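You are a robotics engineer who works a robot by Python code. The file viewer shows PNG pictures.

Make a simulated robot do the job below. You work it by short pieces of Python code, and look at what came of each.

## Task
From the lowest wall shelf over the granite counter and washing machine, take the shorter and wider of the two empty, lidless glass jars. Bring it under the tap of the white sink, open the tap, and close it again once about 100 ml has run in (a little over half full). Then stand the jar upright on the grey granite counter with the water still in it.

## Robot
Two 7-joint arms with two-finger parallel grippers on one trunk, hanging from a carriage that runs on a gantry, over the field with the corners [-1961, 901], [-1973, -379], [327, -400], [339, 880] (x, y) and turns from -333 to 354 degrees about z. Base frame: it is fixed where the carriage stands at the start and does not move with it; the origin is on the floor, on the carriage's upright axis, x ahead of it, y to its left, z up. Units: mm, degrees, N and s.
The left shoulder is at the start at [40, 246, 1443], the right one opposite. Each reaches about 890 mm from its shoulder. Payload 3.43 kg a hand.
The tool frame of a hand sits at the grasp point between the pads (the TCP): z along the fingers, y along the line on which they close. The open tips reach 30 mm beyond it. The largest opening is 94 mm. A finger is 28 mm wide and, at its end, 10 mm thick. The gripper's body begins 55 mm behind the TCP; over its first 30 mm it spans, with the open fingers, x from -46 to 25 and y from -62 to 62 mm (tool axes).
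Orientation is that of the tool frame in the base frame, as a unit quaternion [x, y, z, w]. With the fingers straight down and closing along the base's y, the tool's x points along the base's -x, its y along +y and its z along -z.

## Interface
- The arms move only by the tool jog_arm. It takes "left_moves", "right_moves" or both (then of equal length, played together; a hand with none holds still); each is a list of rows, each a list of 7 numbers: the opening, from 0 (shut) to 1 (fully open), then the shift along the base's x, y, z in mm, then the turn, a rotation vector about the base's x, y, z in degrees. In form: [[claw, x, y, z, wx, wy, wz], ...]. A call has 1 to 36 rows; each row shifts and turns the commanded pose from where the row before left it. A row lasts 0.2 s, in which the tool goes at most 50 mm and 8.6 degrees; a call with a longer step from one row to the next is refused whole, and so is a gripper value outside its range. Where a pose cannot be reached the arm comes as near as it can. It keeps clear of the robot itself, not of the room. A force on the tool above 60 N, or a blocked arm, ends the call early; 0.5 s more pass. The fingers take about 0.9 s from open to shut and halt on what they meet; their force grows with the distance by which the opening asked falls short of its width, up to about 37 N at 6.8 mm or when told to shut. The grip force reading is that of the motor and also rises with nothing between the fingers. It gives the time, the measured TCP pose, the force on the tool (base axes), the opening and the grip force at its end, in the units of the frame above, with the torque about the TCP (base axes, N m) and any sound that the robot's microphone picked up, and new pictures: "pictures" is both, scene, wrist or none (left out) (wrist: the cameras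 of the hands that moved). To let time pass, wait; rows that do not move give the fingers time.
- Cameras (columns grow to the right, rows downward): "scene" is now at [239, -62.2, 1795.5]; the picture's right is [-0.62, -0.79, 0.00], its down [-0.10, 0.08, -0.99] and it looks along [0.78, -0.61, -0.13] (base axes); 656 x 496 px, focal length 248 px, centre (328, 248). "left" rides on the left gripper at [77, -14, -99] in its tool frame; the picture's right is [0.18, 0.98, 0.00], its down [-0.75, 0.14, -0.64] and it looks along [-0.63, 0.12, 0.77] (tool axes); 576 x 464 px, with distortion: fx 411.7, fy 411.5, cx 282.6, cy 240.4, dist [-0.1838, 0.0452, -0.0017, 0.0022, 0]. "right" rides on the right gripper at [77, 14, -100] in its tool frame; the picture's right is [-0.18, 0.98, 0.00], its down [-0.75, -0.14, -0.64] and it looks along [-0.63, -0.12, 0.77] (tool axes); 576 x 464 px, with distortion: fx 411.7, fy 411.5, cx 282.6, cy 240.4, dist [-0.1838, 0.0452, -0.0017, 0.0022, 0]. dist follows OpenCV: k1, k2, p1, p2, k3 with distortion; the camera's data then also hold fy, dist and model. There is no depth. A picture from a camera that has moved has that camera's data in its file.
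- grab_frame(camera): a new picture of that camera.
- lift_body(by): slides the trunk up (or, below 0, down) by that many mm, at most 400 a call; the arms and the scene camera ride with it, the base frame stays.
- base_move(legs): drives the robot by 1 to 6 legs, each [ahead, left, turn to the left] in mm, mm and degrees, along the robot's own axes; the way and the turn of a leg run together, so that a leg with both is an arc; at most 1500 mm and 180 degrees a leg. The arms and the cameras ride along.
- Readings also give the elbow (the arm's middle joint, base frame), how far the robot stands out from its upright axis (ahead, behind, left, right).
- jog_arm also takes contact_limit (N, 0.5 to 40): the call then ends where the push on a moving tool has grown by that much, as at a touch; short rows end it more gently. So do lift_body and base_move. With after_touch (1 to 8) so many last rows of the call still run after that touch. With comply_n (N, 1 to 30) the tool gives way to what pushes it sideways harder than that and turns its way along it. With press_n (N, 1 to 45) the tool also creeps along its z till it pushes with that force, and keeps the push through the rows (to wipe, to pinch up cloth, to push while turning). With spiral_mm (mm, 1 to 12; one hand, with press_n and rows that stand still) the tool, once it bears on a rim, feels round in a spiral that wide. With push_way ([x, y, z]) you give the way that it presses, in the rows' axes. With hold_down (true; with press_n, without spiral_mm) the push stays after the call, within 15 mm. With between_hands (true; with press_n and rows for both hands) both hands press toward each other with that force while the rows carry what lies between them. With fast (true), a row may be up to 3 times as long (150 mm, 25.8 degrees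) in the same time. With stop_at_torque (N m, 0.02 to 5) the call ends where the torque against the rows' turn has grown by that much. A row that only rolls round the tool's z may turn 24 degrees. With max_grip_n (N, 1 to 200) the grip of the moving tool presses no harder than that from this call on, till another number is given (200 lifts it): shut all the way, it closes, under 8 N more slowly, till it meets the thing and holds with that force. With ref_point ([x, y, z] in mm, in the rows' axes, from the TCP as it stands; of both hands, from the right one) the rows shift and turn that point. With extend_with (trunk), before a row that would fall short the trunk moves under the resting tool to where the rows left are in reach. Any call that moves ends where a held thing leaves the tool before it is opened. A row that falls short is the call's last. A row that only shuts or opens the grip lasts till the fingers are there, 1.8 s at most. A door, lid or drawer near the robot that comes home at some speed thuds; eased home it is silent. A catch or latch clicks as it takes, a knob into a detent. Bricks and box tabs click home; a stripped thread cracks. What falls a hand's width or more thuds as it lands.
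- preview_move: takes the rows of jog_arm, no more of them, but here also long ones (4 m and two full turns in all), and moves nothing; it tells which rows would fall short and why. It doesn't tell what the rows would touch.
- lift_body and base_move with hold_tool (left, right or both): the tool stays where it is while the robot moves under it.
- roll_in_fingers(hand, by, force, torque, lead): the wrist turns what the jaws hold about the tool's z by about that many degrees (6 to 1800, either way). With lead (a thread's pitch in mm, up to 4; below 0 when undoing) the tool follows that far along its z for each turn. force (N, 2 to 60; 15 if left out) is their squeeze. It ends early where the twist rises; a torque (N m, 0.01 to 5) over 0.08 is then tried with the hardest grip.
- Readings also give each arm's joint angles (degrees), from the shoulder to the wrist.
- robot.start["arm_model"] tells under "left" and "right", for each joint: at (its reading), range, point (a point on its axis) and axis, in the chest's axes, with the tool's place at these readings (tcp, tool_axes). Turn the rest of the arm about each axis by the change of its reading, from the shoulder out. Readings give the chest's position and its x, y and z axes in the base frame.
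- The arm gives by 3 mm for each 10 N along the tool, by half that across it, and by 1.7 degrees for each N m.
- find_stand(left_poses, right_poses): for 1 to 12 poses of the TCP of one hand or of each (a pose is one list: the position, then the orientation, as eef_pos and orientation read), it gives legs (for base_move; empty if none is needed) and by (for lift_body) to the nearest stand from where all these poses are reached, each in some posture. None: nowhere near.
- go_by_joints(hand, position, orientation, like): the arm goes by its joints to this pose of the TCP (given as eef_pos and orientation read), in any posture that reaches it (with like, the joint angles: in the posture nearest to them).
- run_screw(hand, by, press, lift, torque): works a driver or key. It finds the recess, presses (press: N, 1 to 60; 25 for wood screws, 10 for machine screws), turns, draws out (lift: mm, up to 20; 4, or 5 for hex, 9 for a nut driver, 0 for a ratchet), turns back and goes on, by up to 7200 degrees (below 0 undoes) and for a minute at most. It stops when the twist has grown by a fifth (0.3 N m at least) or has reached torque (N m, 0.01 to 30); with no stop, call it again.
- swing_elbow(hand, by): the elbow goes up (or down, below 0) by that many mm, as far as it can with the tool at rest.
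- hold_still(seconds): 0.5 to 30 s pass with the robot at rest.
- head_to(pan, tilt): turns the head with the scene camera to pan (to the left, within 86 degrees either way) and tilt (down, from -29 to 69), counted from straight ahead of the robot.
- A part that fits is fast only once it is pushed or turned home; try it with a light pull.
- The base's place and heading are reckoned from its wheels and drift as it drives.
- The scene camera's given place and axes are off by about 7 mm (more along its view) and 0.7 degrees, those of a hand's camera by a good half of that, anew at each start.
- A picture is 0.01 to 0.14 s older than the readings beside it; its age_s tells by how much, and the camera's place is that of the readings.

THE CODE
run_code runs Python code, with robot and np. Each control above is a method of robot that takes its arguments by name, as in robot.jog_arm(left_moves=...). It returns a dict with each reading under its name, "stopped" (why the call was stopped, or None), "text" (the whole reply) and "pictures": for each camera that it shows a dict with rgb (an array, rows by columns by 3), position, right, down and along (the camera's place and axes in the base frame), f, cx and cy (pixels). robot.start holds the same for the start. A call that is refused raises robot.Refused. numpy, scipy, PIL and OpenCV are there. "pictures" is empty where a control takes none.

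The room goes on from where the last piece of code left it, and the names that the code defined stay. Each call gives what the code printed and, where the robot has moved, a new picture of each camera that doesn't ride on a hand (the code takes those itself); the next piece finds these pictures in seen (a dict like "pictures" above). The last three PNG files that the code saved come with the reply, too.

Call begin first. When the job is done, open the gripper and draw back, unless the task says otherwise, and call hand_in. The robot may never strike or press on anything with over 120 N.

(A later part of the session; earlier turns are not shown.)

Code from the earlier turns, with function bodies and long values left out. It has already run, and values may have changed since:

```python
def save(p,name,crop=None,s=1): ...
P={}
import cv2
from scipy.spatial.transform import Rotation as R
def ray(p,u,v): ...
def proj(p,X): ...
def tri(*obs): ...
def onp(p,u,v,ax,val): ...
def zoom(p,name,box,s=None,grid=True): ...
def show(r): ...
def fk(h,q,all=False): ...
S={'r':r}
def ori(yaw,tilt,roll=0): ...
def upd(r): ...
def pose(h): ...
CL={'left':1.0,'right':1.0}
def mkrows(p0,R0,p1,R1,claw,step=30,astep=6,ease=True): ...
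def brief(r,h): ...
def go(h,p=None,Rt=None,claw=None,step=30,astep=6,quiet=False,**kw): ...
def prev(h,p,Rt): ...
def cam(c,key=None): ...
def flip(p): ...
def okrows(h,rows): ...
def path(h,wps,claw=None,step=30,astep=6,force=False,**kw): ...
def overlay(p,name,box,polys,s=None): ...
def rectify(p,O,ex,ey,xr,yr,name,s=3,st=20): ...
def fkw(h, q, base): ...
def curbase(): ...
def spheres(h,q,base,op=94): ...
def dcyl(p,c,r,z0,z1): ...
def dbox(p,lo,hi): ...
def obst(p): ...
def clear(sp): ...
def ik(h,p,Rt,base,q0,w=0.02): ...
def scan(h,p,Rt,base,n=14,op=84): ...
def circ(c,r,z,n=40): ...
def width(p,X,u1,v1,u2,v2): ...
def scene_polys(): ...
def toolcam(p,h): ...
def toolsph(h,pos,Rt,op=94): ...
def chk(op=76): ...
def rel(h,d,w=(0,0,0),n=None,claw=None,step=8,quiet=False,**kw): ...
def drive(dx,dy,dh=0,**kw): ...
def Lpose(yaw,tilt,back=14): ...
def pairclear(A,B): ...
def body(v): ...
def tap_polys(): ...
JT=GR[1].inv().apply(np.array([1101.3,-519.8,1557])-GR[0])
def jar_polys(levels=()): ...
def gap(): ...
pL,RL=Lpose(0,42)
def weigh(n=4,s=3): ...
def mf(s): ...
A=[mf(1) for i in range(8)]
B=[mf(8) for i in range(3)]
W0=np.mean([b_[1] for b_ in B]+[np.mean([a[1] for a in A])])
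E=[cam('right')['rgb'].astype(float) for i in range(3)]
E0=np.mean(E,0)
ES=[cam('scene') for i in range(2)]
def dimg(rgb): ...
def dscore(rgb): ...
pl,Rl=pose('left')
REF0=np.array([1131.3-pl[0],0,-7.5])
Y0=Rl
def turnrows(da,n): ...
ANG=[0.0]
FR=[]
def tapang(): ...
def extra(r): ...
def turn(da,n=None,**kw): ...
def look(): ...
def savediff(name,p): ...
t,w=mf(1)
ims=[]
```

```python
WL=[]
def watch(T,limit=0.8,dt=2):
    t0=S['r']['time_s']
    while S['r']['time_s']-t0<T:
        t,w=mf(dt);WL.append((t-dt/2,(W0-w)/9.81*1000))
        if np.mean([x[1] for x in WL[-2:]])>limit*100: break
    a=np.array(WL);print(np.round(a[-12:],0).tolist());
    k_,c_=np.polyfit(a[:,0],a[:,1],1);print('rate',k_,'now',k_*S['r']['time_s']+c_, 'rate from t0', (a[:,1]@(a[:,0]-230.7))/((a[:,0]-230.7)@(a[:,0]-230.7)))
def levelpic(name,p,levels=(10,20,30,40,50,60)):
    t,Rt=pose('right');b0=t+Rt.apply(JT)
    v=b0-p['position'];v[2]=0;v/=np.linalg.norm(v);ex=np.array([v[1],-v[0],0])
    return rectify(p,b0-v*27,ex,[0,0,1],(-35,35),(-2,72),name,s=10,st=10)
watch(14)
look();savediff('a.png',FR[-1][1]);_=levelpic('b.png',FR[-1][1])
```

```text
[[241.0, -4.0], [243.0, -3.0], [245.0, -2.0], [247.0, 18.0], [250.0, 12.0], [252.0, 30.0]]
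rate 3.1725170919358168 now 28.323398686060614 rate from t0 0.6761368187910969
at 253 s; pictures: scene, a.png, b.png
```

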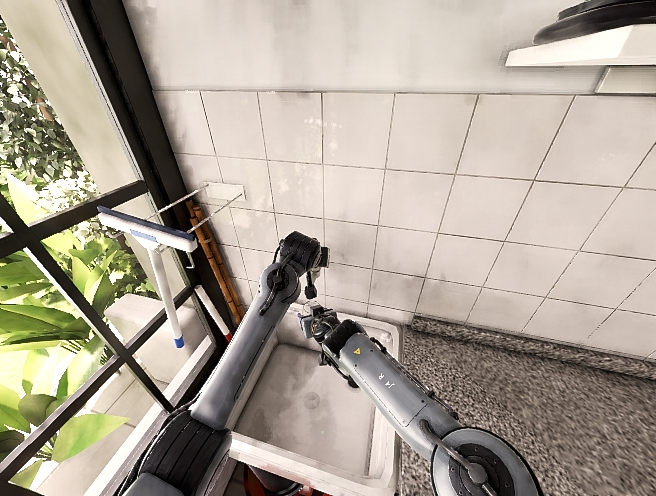

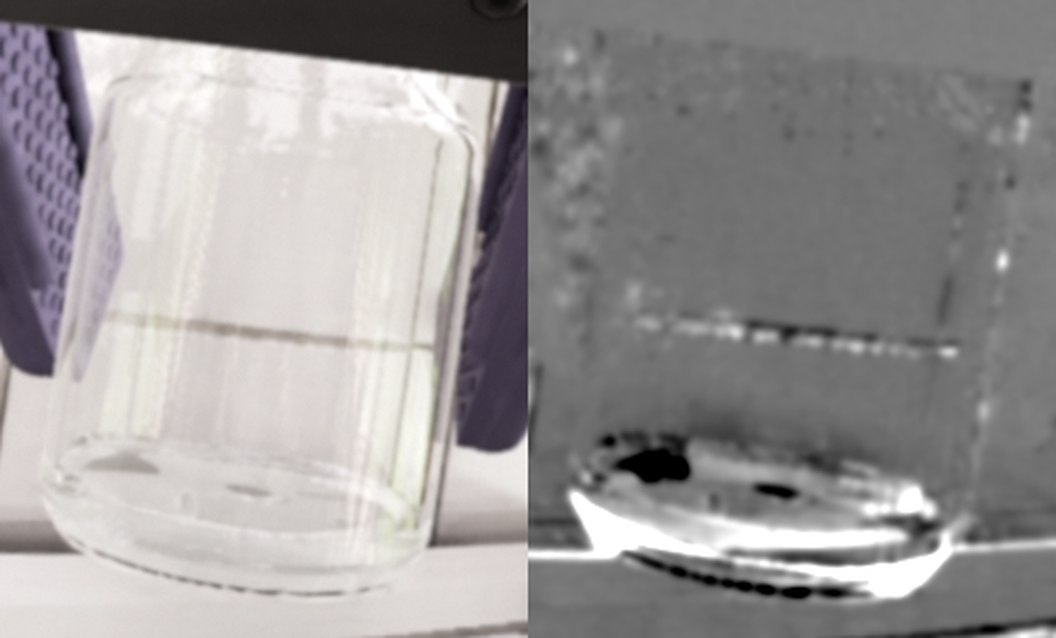

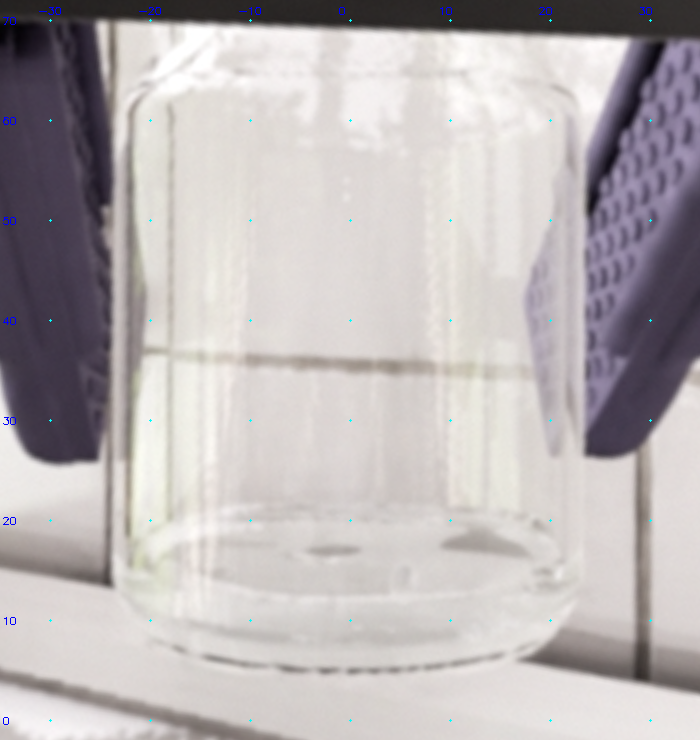

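```python
turn(3);WL=[]
watch(10,limit=0.8)
look();savediff('a.png',FR[-1][1]);_=levelpic('b.png',FR[-1][1])
```

```text
t 256.0 cmd 11.0 ang 10.0 F [2.2, -0.1, 0.5] T [0.14, 0.02, -0.2] op 55.9 R [1068.6, 1089.5, 923.1] None []
[[257.0, 15.0], [259.0, 28.0], [261.0, 22.0], [263.0, 35.0], [265.0, 59.0]]
rate 4.562041646040447 now 55.27000977338116 rate from t0 1.0691027935668973
at 267 s; pictures: scene, a.png, b.png
```

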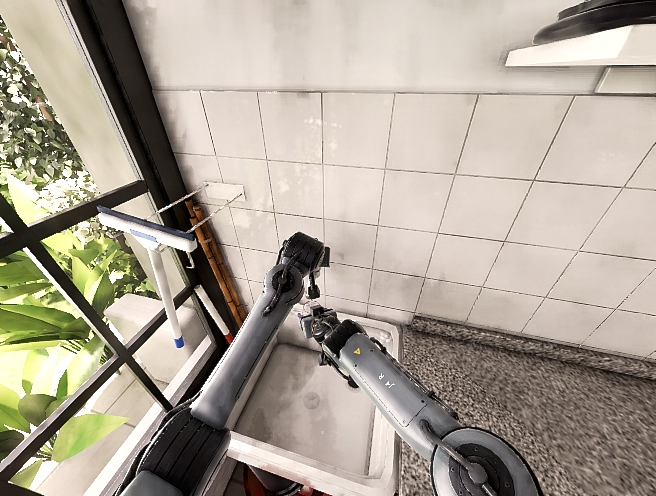

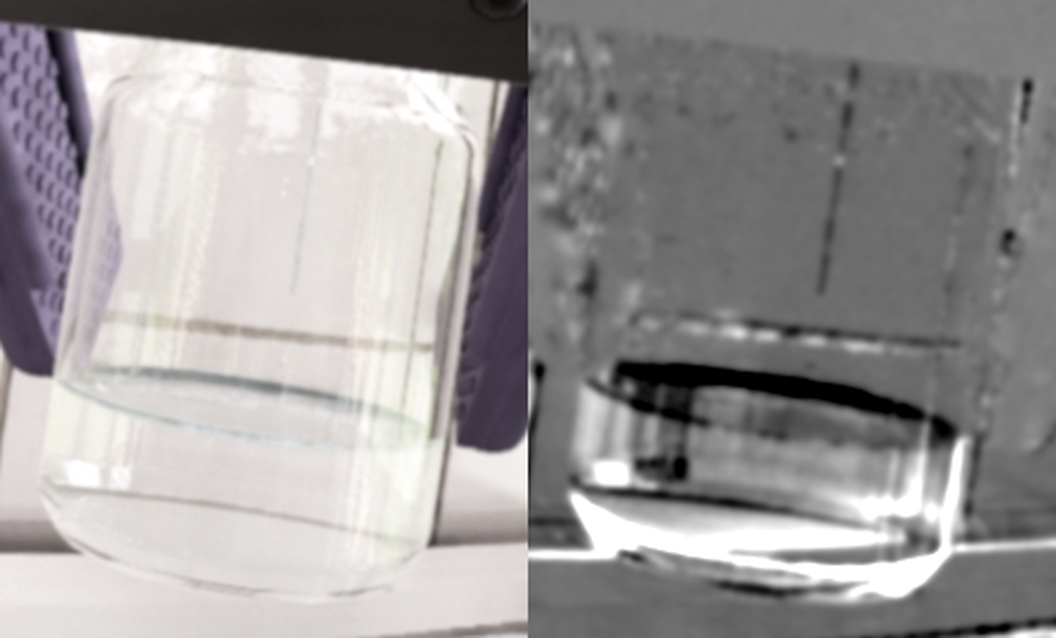

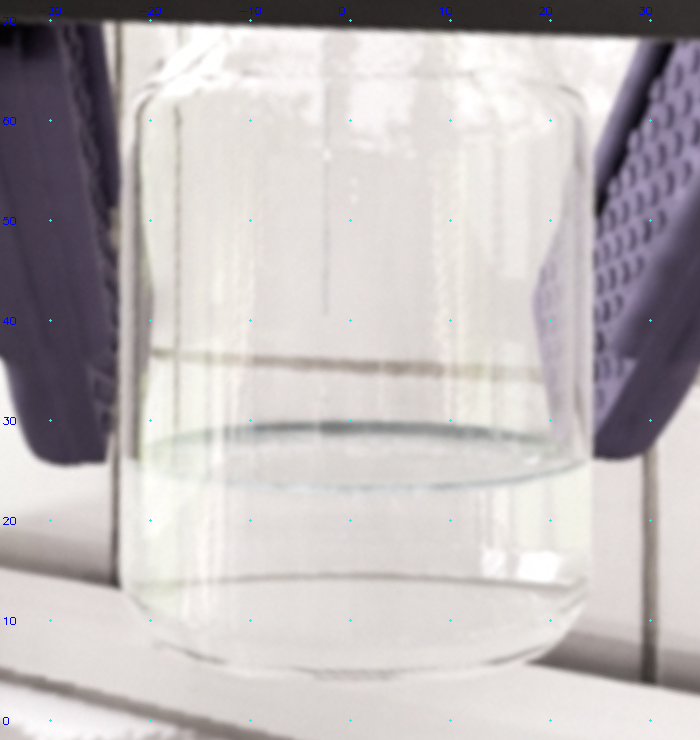

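```python
watch(13,limit=0.95)
look();print(FR[-1][0]);savediff('a.png',FR[-1][1]);_=levelpic('b.png',FR[-1][1])
```

```text
[[257.0, 15.0], [259.0, 28.0], [261.0, 22.0], [263.0, 35.0], [265.0, 59.0], [270.0, 35.0], [272.0, 68.0], [274.0, 47.0], [276.0, 71.0], [278.0, 73.0]]
rate 2.4148733993677305 now 73.47439584502604 rate from t0 1.2619489840828173
279.5
at 280 s; pictures: scene, a.png, b.png
```

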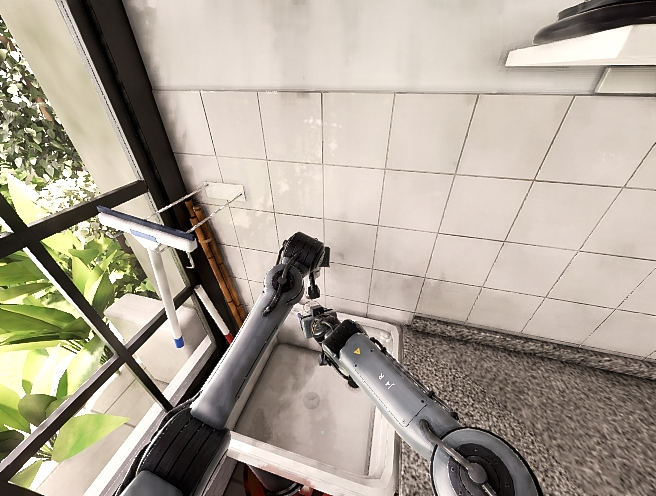

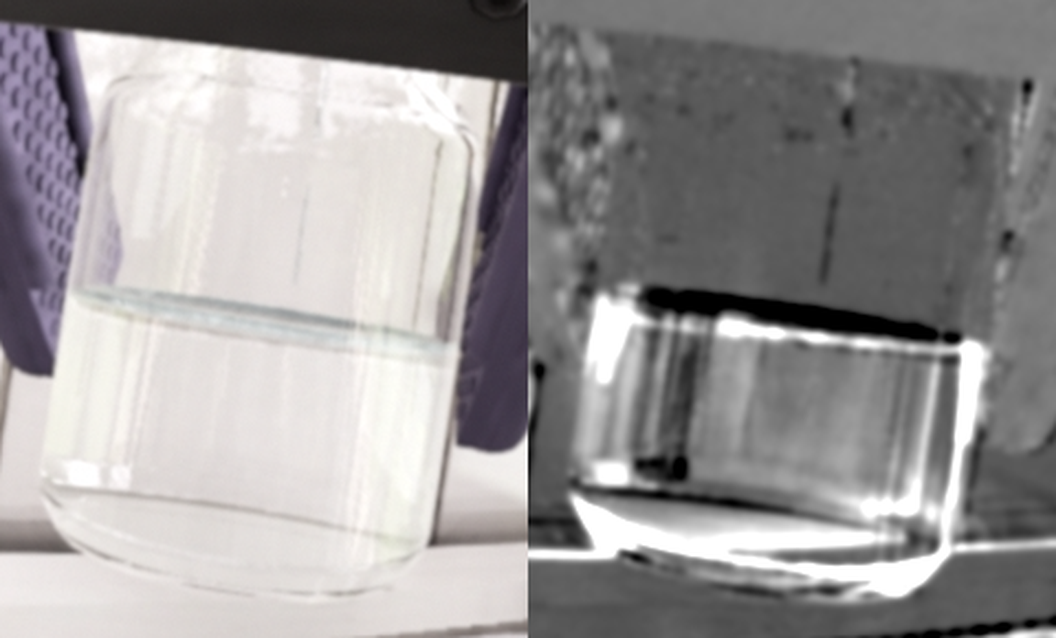

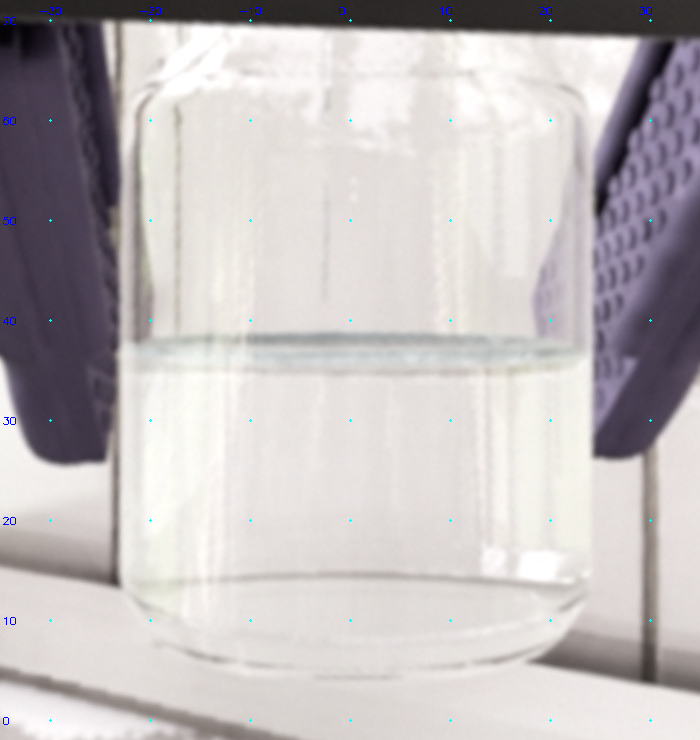

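```python
t,w=mf(2);print(t,(W0-w)*102)
rem=290.5-t
if rem>0.5: t,w=mf(rem);print(t,(W0-w)*102)
turn(-11,n=3)
turn(-1.5,stop_at_torque=0.6)
r=upd(robot.hold_still(seconds=2));print(extra(r))
look();pa=FR[-1][1]
B=[mf(10) for i in range(3)];print(B,'ml',(W0-np.mean([b_[1] for b_ in B]))*102)
look();pb=FR[-1][1]
save(np.hstack([levelpic(None,pa),levelpic(None,pb)]),'a.png')
brief(S['r'],'left');print(tapang())
save(cam('left'),'b.png',s=1.2)
```

```text
284.4 98.36625
290.6 86.12625000000001
t 291.5 cmd 0.0 ang 0.8 F [-0.2, -1.6, 0.0] T [0.04, 0.0, 0.38] op 55.9 R [1068.3, 1089.3, 922.9] None []
t 292.5 cmd -1.5 ang -0.9 F [-0.2, 1.4, 0.2] T [0.2, -0.03, 0.67] op 55.9 R [1068.2, 1089.9, 922.8] None []
[]
[(304.5, -2.02), (314.5, -2.01), (324.5, -1.97)] ml 102.44624999999998
left t 324.5 stop None pos [1120.1, 1096.0, 1103.8] q [0.008, 0.913, -0.003, 0.407] F [-1.3, 1.2, 0.2] T [0.22, -0.04, 0.64] open 55.9 g 21.9 J [56.9, -1.6, -7.5, 64.8, -11.9, -72.9, 15.4] el [657.6, 1136.1, 1072.0]
-1.0242900356340137
at 325 s; pictures: scene, a.png, b.png
```

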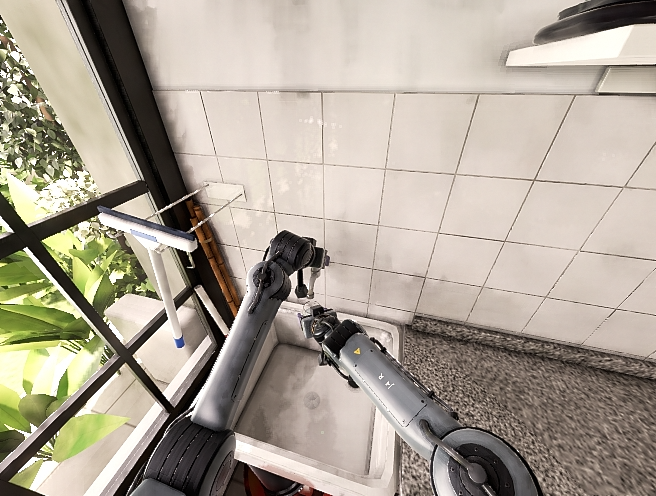

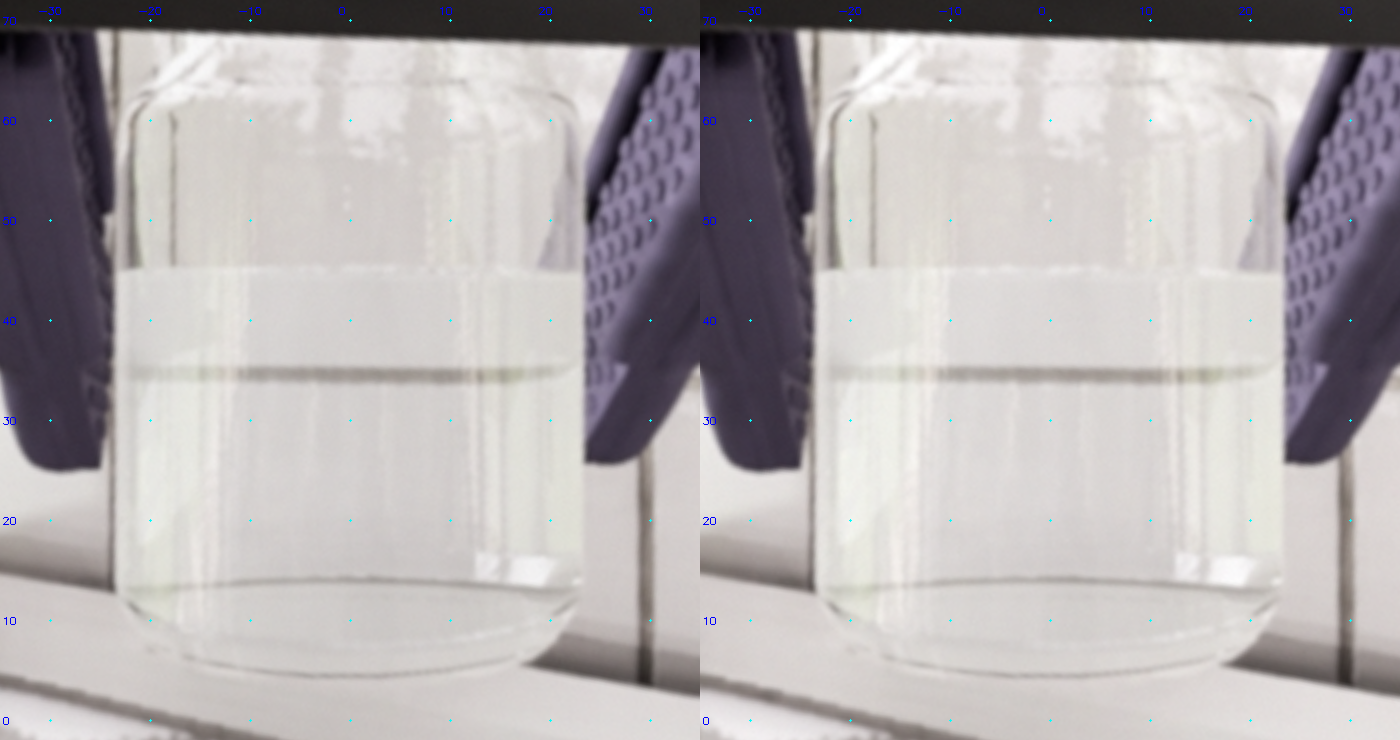

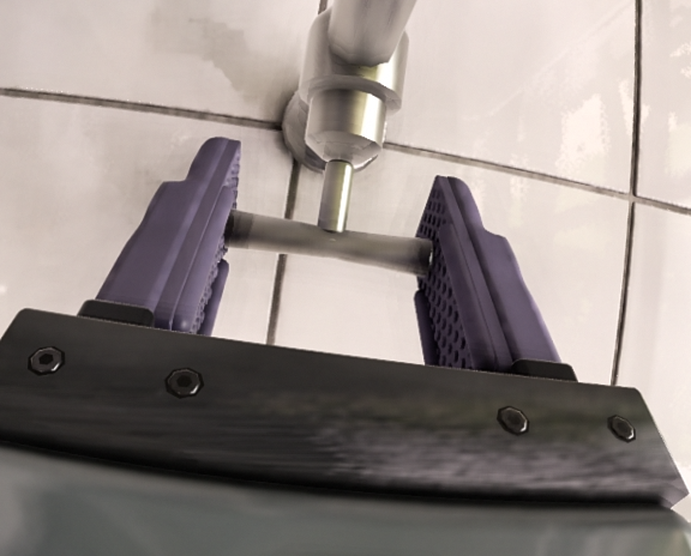

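```python
rel('left',[0,0,0],claw=0.9)
r=upd(robot.hold_still(seconds=0.6));print(r['left_opening'])
if r['left_opening']>80:
    rel('left',-RL.apply([0,0,55]),step=10,contact_limit=6)
    p=cam('left','L11');overlay(p,'b.png',(0,0,576,400),tap_polys())
    ok=path('left',[([1020,1120,1150],ori(-3,42))],step=15);gap()
B=[mf(10) for i in range(2)];print(B,'ml',(W0-np.mean([b_[1] for b_ in B]))*102)
look();save(np.hstack([levelpic(None,FR[-1][1])]),'a.png')
```

```text
left t 326.2 stop None pos [1120.6, 1095.8, 1103.7] q [0.012, 0.913, -0.004, 0.409] F [1.1, 0.2, 0.5] T [0.0, -0.02, 0.0] open 85.0 g 0.1 J [56.9, -1.7, -6.8, 64.7, -12.6, -72.7, 14.9] el [659.4, 1132.8, 1070.2]
    ["left joints allow a turn about the tool's z of: [320.0, -230.0]"]
85.0
left t 329.4 stop None pos [1079.1, 1097.1, 1140.6] q [0.013, 0.913, -0.005, 0.408] F [0.8, 0.3, 0.8] T [-0.02, 0.03, -0.03] open 85.0 g 0.1 J [53.4, -2.9, -4.1, 77.6, -14.7, -82.6, 14.8] el [648.1, 1127.7, 1055.0]
    ["left joints allow a turn about the tool's z of: [320.0, -240.0]"]
left t 331.1 stop None pos [1021.1, 1118.1, 1150.3] q [0.026, 0.913, -0.014, 0.407] F [-1.3, 0.3, -0.3] T [0.0, 0.0, -0.02] open 85.0 g 0.0 J [47.1, -6.5, 4.0, 92.8, -19.1, -92.2, 9.9] el [627.8, 1109.9, 1024.9]
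    ["left joints allow a turn about the tool's z of: [240.0, -240.0]"]
   arms gap (85, 'fing', 'j6')
[(341.1, -2.01), (351.1, -2.02)] ml 103.97624999999996
at 351 s; pictures: scene, b.png, a.png
```

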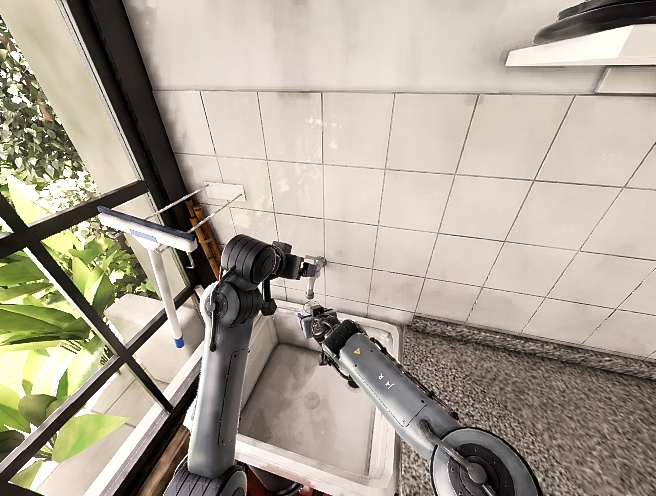

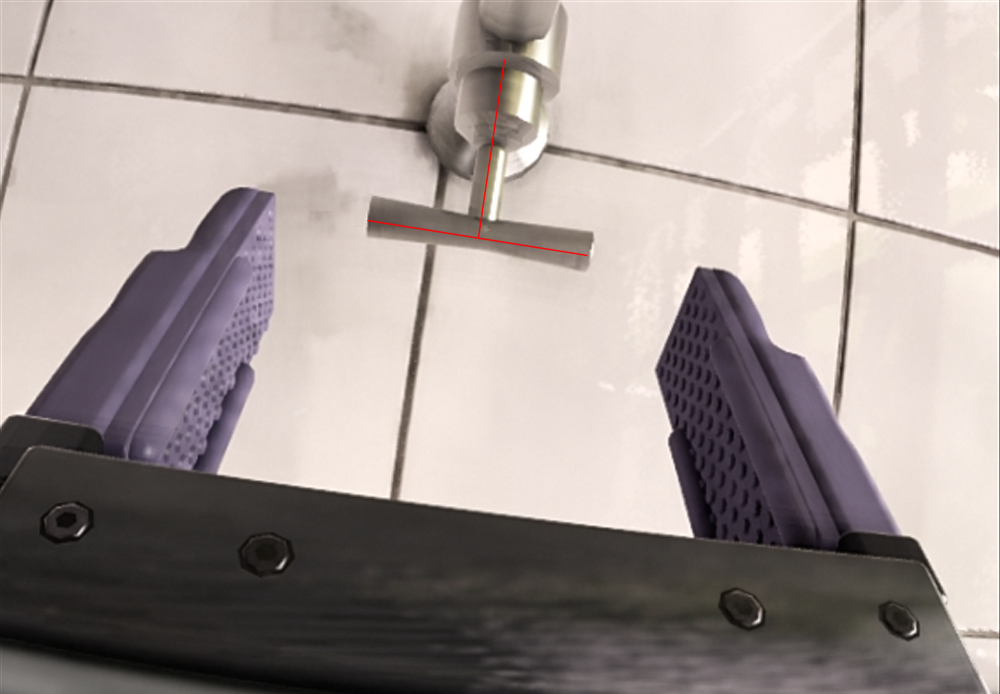

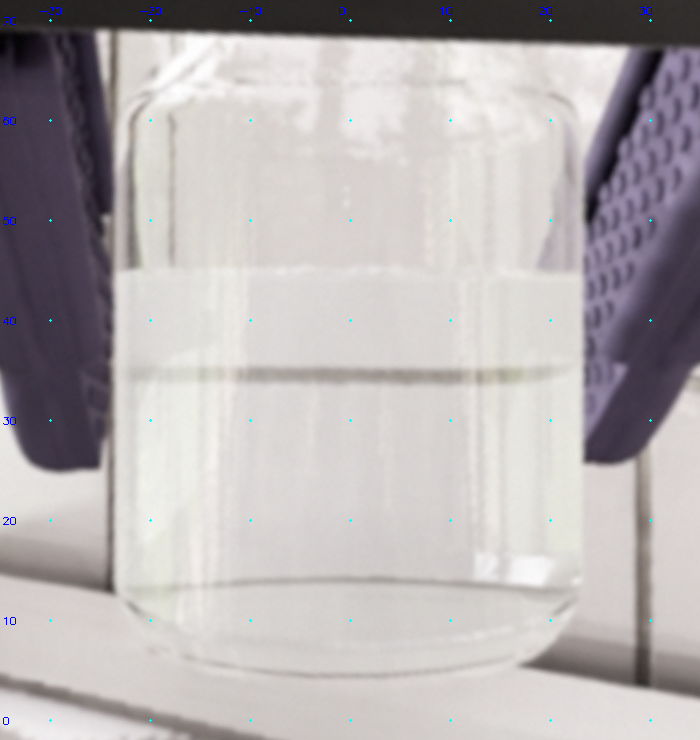

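```python
ok=path('right',[([1030,1010,930],ori(33,35)),([990,840,975],ori(28,35))],step=14,astep=3);gap()
P['C1']=cam('right')
if ok: ok=path('right',[([970,620,975],ori(22,35))],step=14,astep=3)
P['C2']=cam('right');save(P['C2'],'a.png',s=1.5)
r=upd(robot.head_to(pan=-22,tilt=50));P['t3']=r['pictures']['scene']
```

```text
right t 353.2 stop None pos [1029.6, 1010.1, 929.5] q [-0.252, 0.851, 0.132, 0.442] F [0.2, 0.5, -2.2] T [-0.01, -0.02, 0.02] open 63.8 g 18.1 J [88.7, 5.6, -116.4, 67.7, -18.6, -22.8, 119.5] el [733.4, 656.3, 1206.1]
    ["right joints allow a turn about the tool's z of: [170.0, -320.0]"]
right t 356.7 stop None pos [990.3, 840.7, 974.5] q [-0.213, 0.861, 0.111, 0.448] F [0.1, -0.2, -2.4] T [-0.06, 0.01, -0.01] open 63.8 g 18.2 J [99.1, 33.3, -120.6, 99.2, -18.2, -30.3, 119.7] el [703.4, 494.2, 1261.8]
    ["right joints allow a turn about the tool's z of: [170.0, -310.0]"]
   arms gap (232, 'fing', 'fing')
right t 360.8 stop None pos [969.8, 619.4, 976.1] q [-0.172, 0.87, 0.089, 0.453] F [-0.6, -0.2, -1.3] T [0.0, -0.01, 0.01] open 63.8 g 17.9 J [99.3, 65.9, -121.1, 107.7, -13.6, -19.9, 100.6] el [578.2, 349.8, 1240.9]
    ["right joints allow a turn about the tool's z of: [70.0, -280.0]"]
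at 362 s; pictures: scene, a.png
```

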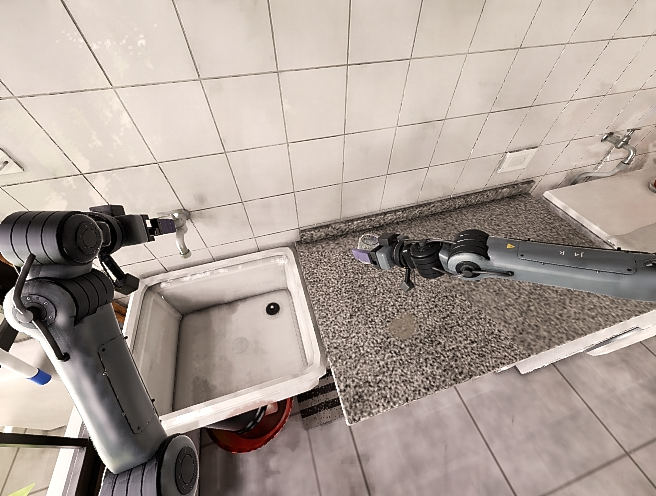

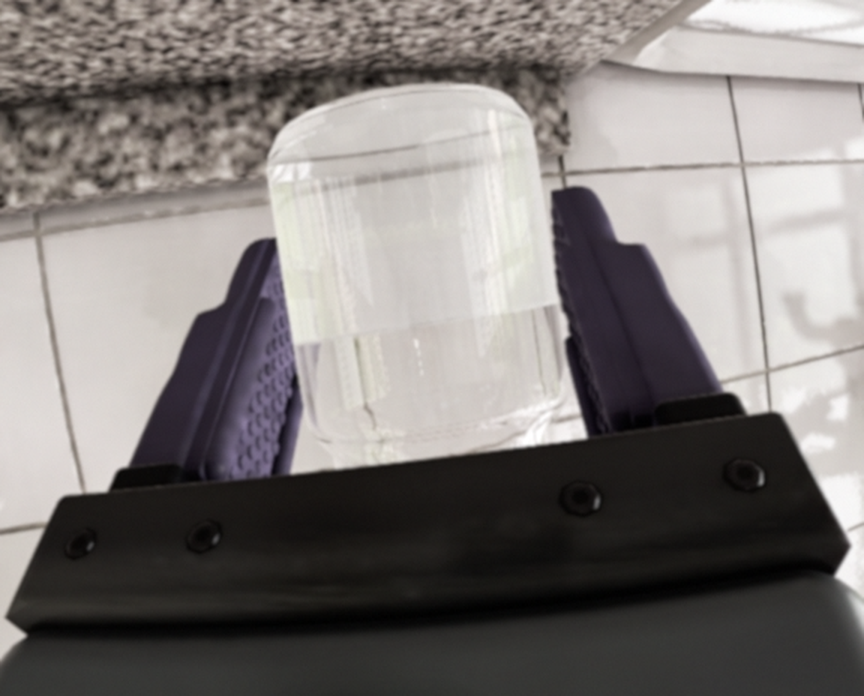

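```python
print(tri((P['t3'],349,424),(P['s2'],574/1.5,542/1.5),(P['s1'],256/1.5,604/1.5)))
print('back',onp(P['C2'],610/1.5,61/1.5,0,1188),onp(P['C2'],300/1.5,72/1.5,0,1166),onp(P['C2'],567/1.5,157/1.5,0,1188))
print('spot',tri((P['t3'],402,327),(P['t2'],431,452),(P['t1'],413,415),(P['s1'],366/1.5,575/1.5),(P['s2'],670/1.5,597/1.5)))
```

```text
(array([618.9, 799.1, 835.3]), [[0.4, -4.0], [-1.9, -0.2], [0.2, -0.1]])
back [1188.   833.5  825. ] [1166.   630.   836.2] [1188.   789.5  887.5]
spot (array([777.6, 581.4, 839.6]), [[0.4, -1.1], [0.8, -1.1], [-0.4, -0.2], [1.1, 0.2], [-2.7, -0.9]])
at 362 s; pictures: none, as the robot has not moved
```

```python
r=go('right',[960,615,910],ori(22,35),step=10,contact_limit=5)
if not r['stopped']:
    r=rel('right',[0,0,-34],n=34,contact_limit=2.5)
r=upd(robot.hold_still(seconds=2));brief(r,'right');print(r['right_mean force'])
save(cam('right','D0'),'a.png',s=1.5)
```

```text
right t 365.6 stop None pos [961.0, 613.4, 909.0] q [-0.168, 0.871, 0.087, 0.452] F [-0.8, -0.2, -1.6] T [-0.03, 0.01, -0.01] open 63.8 g 17.7 J [89.7, 63.8, -122.9, 104.0, -2.4, -21.2, 95.5] el [587.8, 353.5, 1217.7]
    ["right joints allow a turn about the tool's z of: [80.0, -270.0]"]
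right t 371.1 stop stopped in row 25 (right hand): the force on the tool changed by as much as was asked; the commanded pose now lies on the row's line, as far along as the tool got pos [960.6, 614.8, 887.8] q [-0.168, 0.871, 0.087, 0.452] F [0.7, 1.1, -1.7] T [-0.01, 0.03, -0.03] open 63.8 g 17.6 J [84.9, 62.8, -120.8, 101.8, 0.2, -21.1, 93.6] el [589.9, 360.2, 1204.5]
    ["right joints allow a turn about the tool's z of: [80.0, -270.0]", "stopped in row 25 (right hand): the force on the tool changed by as much as was asked; the commanded pose now lies on the row's line, as far along as the tool got"]
right t 373.1 stop None pos [960.6, 615.0, 887.4] q [-0.167, 0.872, 0.086, 0.452] F [0.9, 0.5, -1.4] T [0.04, 0.01, 0.01] open 63.8 g 17.5 J [84.8, 62.8, -120.8, 101.8, 0.3, -21.1, 93.6] el [589.9, 360.2, 1204.5]
[0.09, -0.01, -1.46]
at 373 s; pictures: scene, a.png
```

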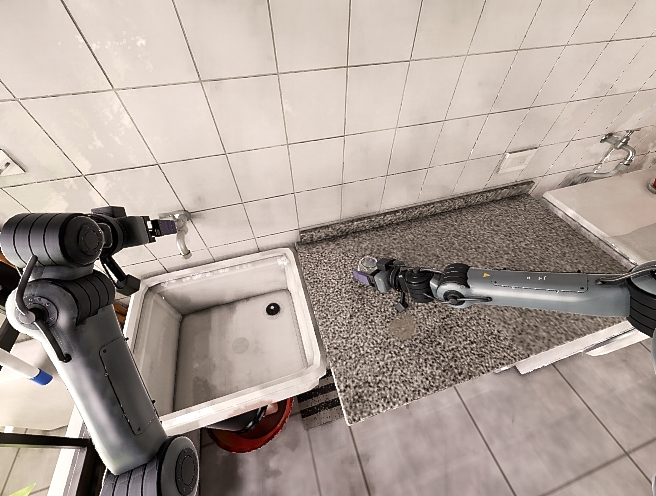

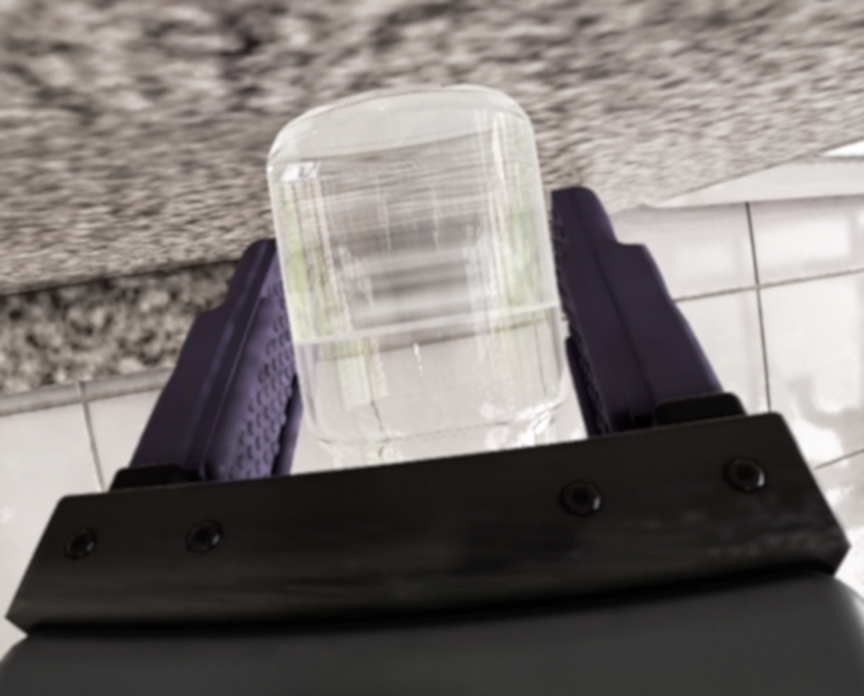

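```python
for i in range(3):
    rel('right',[0,0,-0.6],quiet=True)
    r=upd(robot.hold_still(seconds=1));print(r['right_eef_pos'],r['right_mean force'])
    if r['right_mean force'][2]>-0.4: break
if r['right_mean force'][2]>-0.4:
    r=upd(robot.jog_arm(right_moves=[[c_,0,0,0,0,0,0] for c_ in(0.70,0.73,0.77,0.82,0.9,1,1,1)]));CL['right']=1.0;brief(r,'right')
    r=upd(robot.hold_still(seconds=1));print(r['right_mean force'],r['right_opening'])
save(cam('right','D1'),'a.png',s=1.5)
```

```text
[960.6, 615.0, 887.5] [-0.06, 0.21, -1.32]
[960.6, 614.9, 887.4] [-0.05, -0.35, -0.24]
right t 378.2 stop None pos [960.1, 614.4, 885.0] q [-0.168, 0.871, 0.088, 0.453] F [0.4, -0.2, -0.3] T [-0.01, 0.02, 0.01] open 93.8 g 0.0 J [84.5, 62.7, -120.8, 101.6, 0.6, -21.0, 93.5] el [593.2, 363.2, 1198.0]
    ["right joints allow a turn about the tool's z of: [80.0, -270.0]"]
[0.13, 0.05, 0.06] 93.8
at 379 s; pictures: scene, a.png
```

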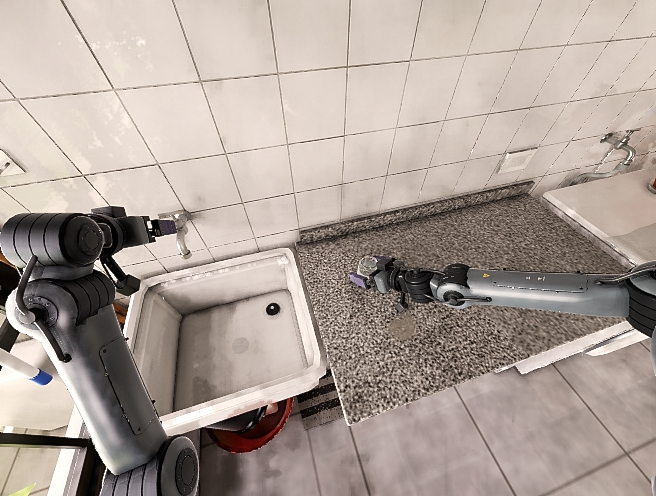

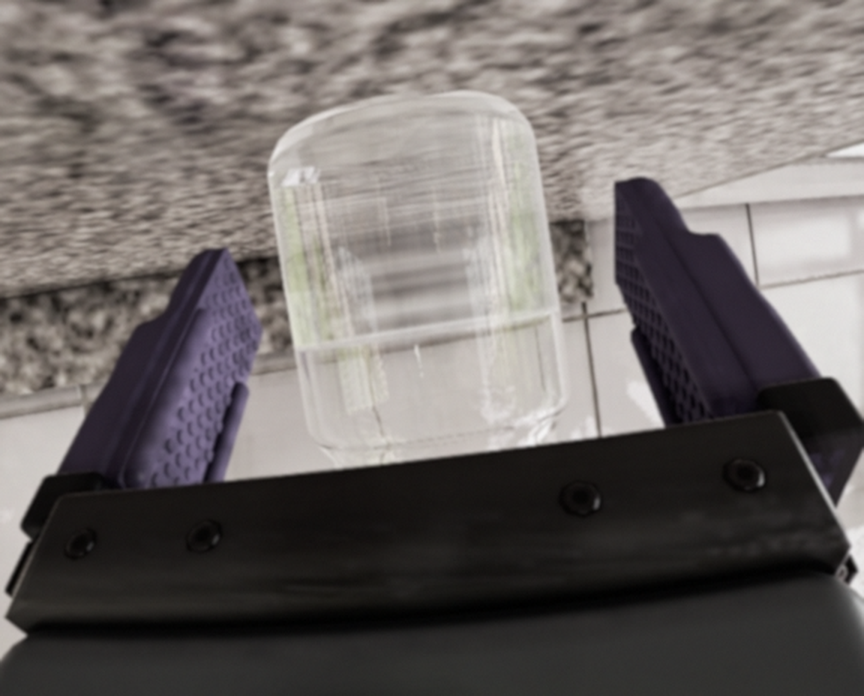

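```python
t,Rt=pose('right')
r=rel('right',-Rt.apply([0,0,90]),step=8,contact_limit=4)
save(cam('right','D2'),'a.png',s=1.5)
if not r['stopped']:
    t,Rt=pose('right');path('right',[(t+[-15,-50,90],Rt)],step=20)
    r=drive(-200,0)
r=upd(robot.head_to(pan=-8,tilt=38));p=r['pictures']['scene']
u,v=proj(p,[967,617,880])[0].astype(int);zoom(p,'b.png',(u-60,v-50,u+60,v+50),grid=False)
save(cam('left'),'c.png',s=1.4)
```

```text
right t 383.2 stop None pos [892.2, 586.3, 937.9] q [-0.167, 0.871, 0.088, 0.453] F [0.1, -0.1, 0.1] T [-0.03, -0.03, -0.01] open 93.8 g 0.0 J [89.0, 78.8, -118.6, 118.1, -6.1, -22.9, 89.2] el [513.8, 314.7, 1220.8]
    ["right joints allow a turn about the tool's z of: [80.0, -260.0]"]
right t 385.3 stop None pos [878.3, 535.7, 1028.0] q [-0.168, 0.871, 0.088, 0.453] F [0.0, 0.4, -0.7] T [-0.03, -0.01, 0.01] open 93.8 g 0.1 J [97.5, 91.8, -107.9, 123.2, -26.1, -14.4, 93.0] el [439.8, 296.3, 1225.6]
    ["right joints allow a turn about the tool's z of: [80.0, -260.0]"]
stopped None; time_s 387.2; left_eef_pos [816.0, 1118.6, 1151.2]; left_orientation [0.025, 0.913, -0.012, 0.407]; left_contact_force [-0.1, -0.1, -1.2]; left_opening 85.0; left_gripper_force 0.0; left_joint angles [46.7, -6.3, 3.7, 92.8, -18.4, -91.9, 9.6]; left_elbow [419.0, 1111.9, 1024.0]; right_eef_pos [672.3, 536.0, 1027.8]; right_orientation [-0.168, 0.871, 0.088, 0.453]; right_contact_force [0.9, -0.1, -0.3]; right_opening 93.8; right_gripper_force 0.0; right_joint angles [97.5, 91.8, -107.9, 123.1, -26.0, -14.4, 93.0]; right_elbow [233.3, 297.7, 1226.8]; robot x, y, heading [131.8, 874.5, 4.5]; chest position [130.2, 875.4, 1233.7]; stands out [740.0, 94.0, 310.0, 655.0];
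at 388 s; pictures: scene, a.png, b.png, c.png
```

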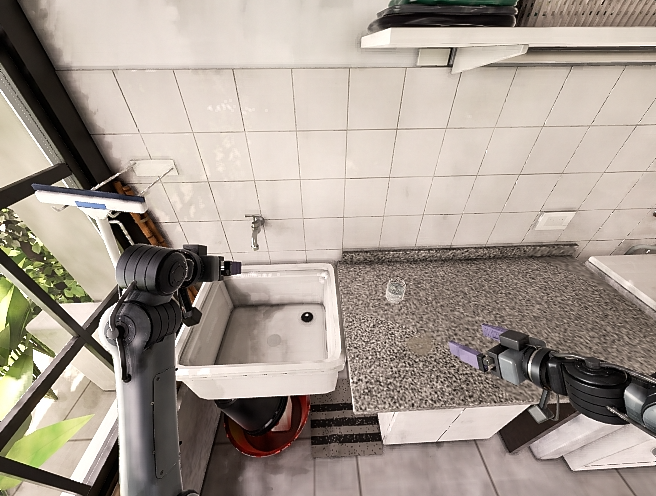

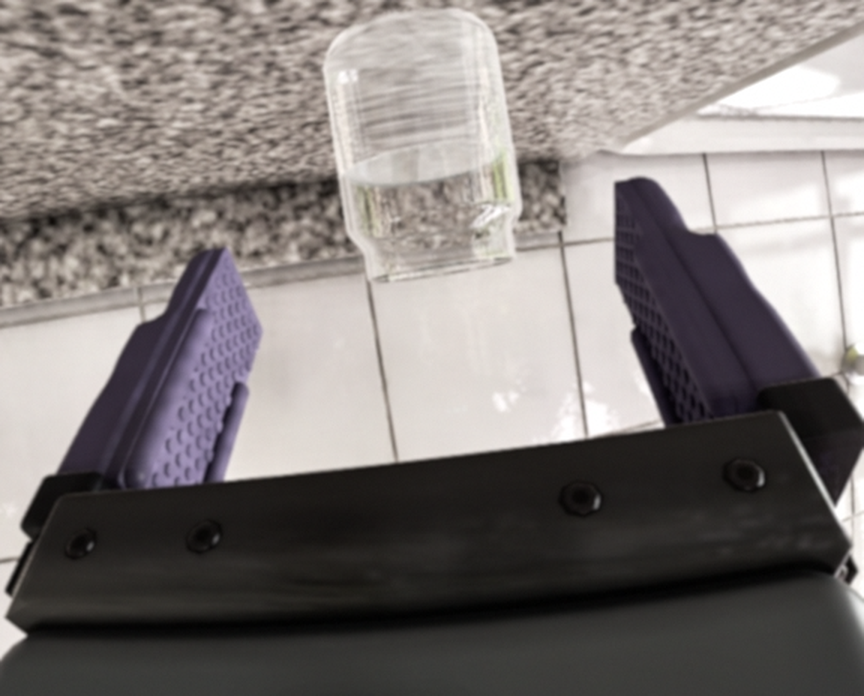

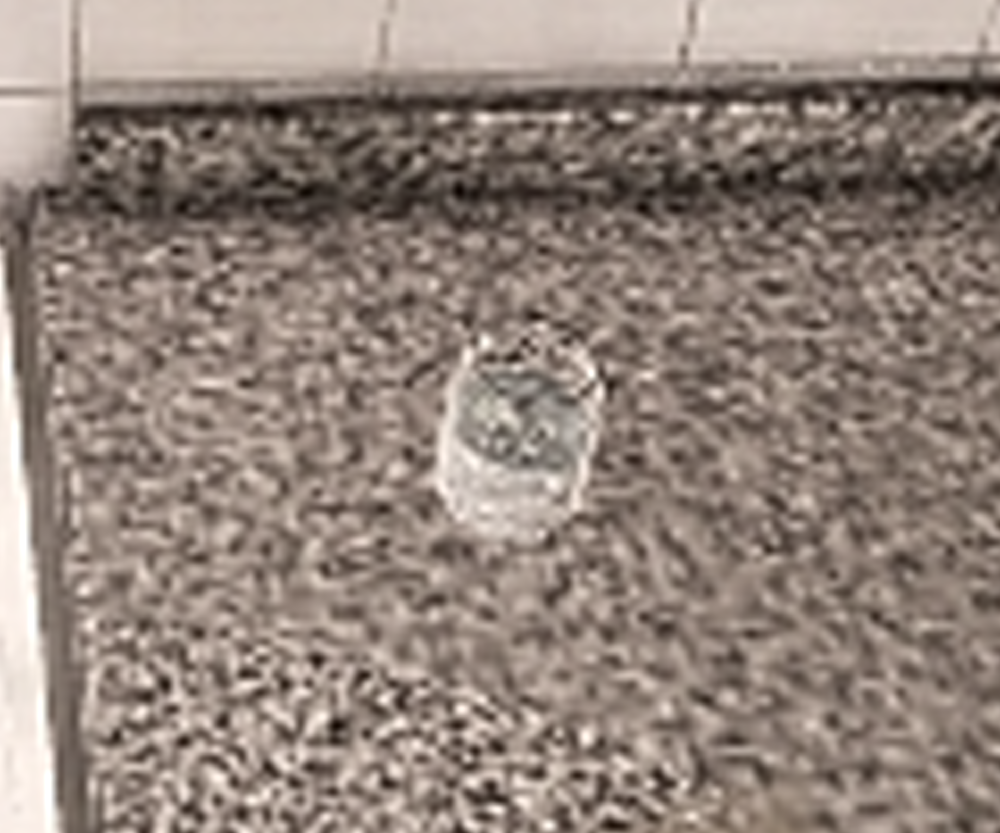

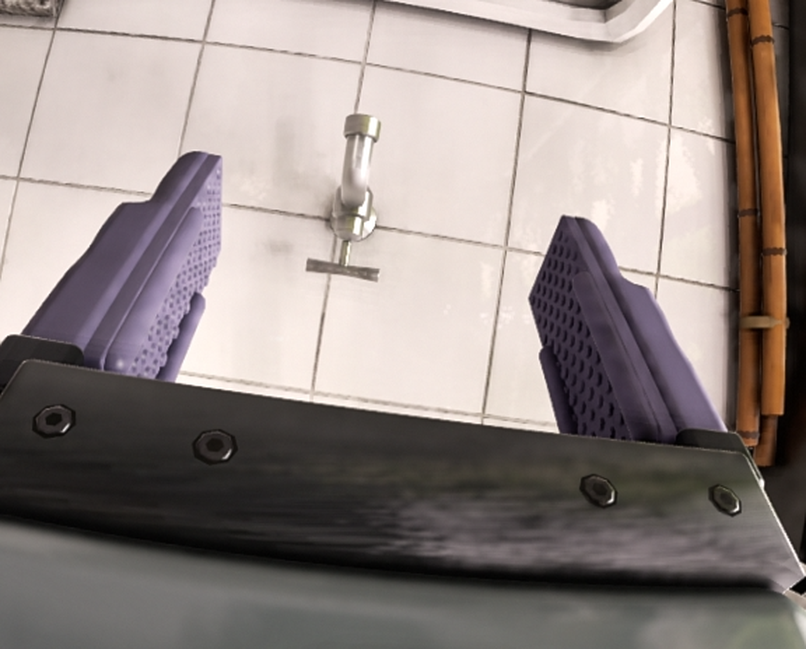

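Request:
hand_in()

```text
Handed in.
```

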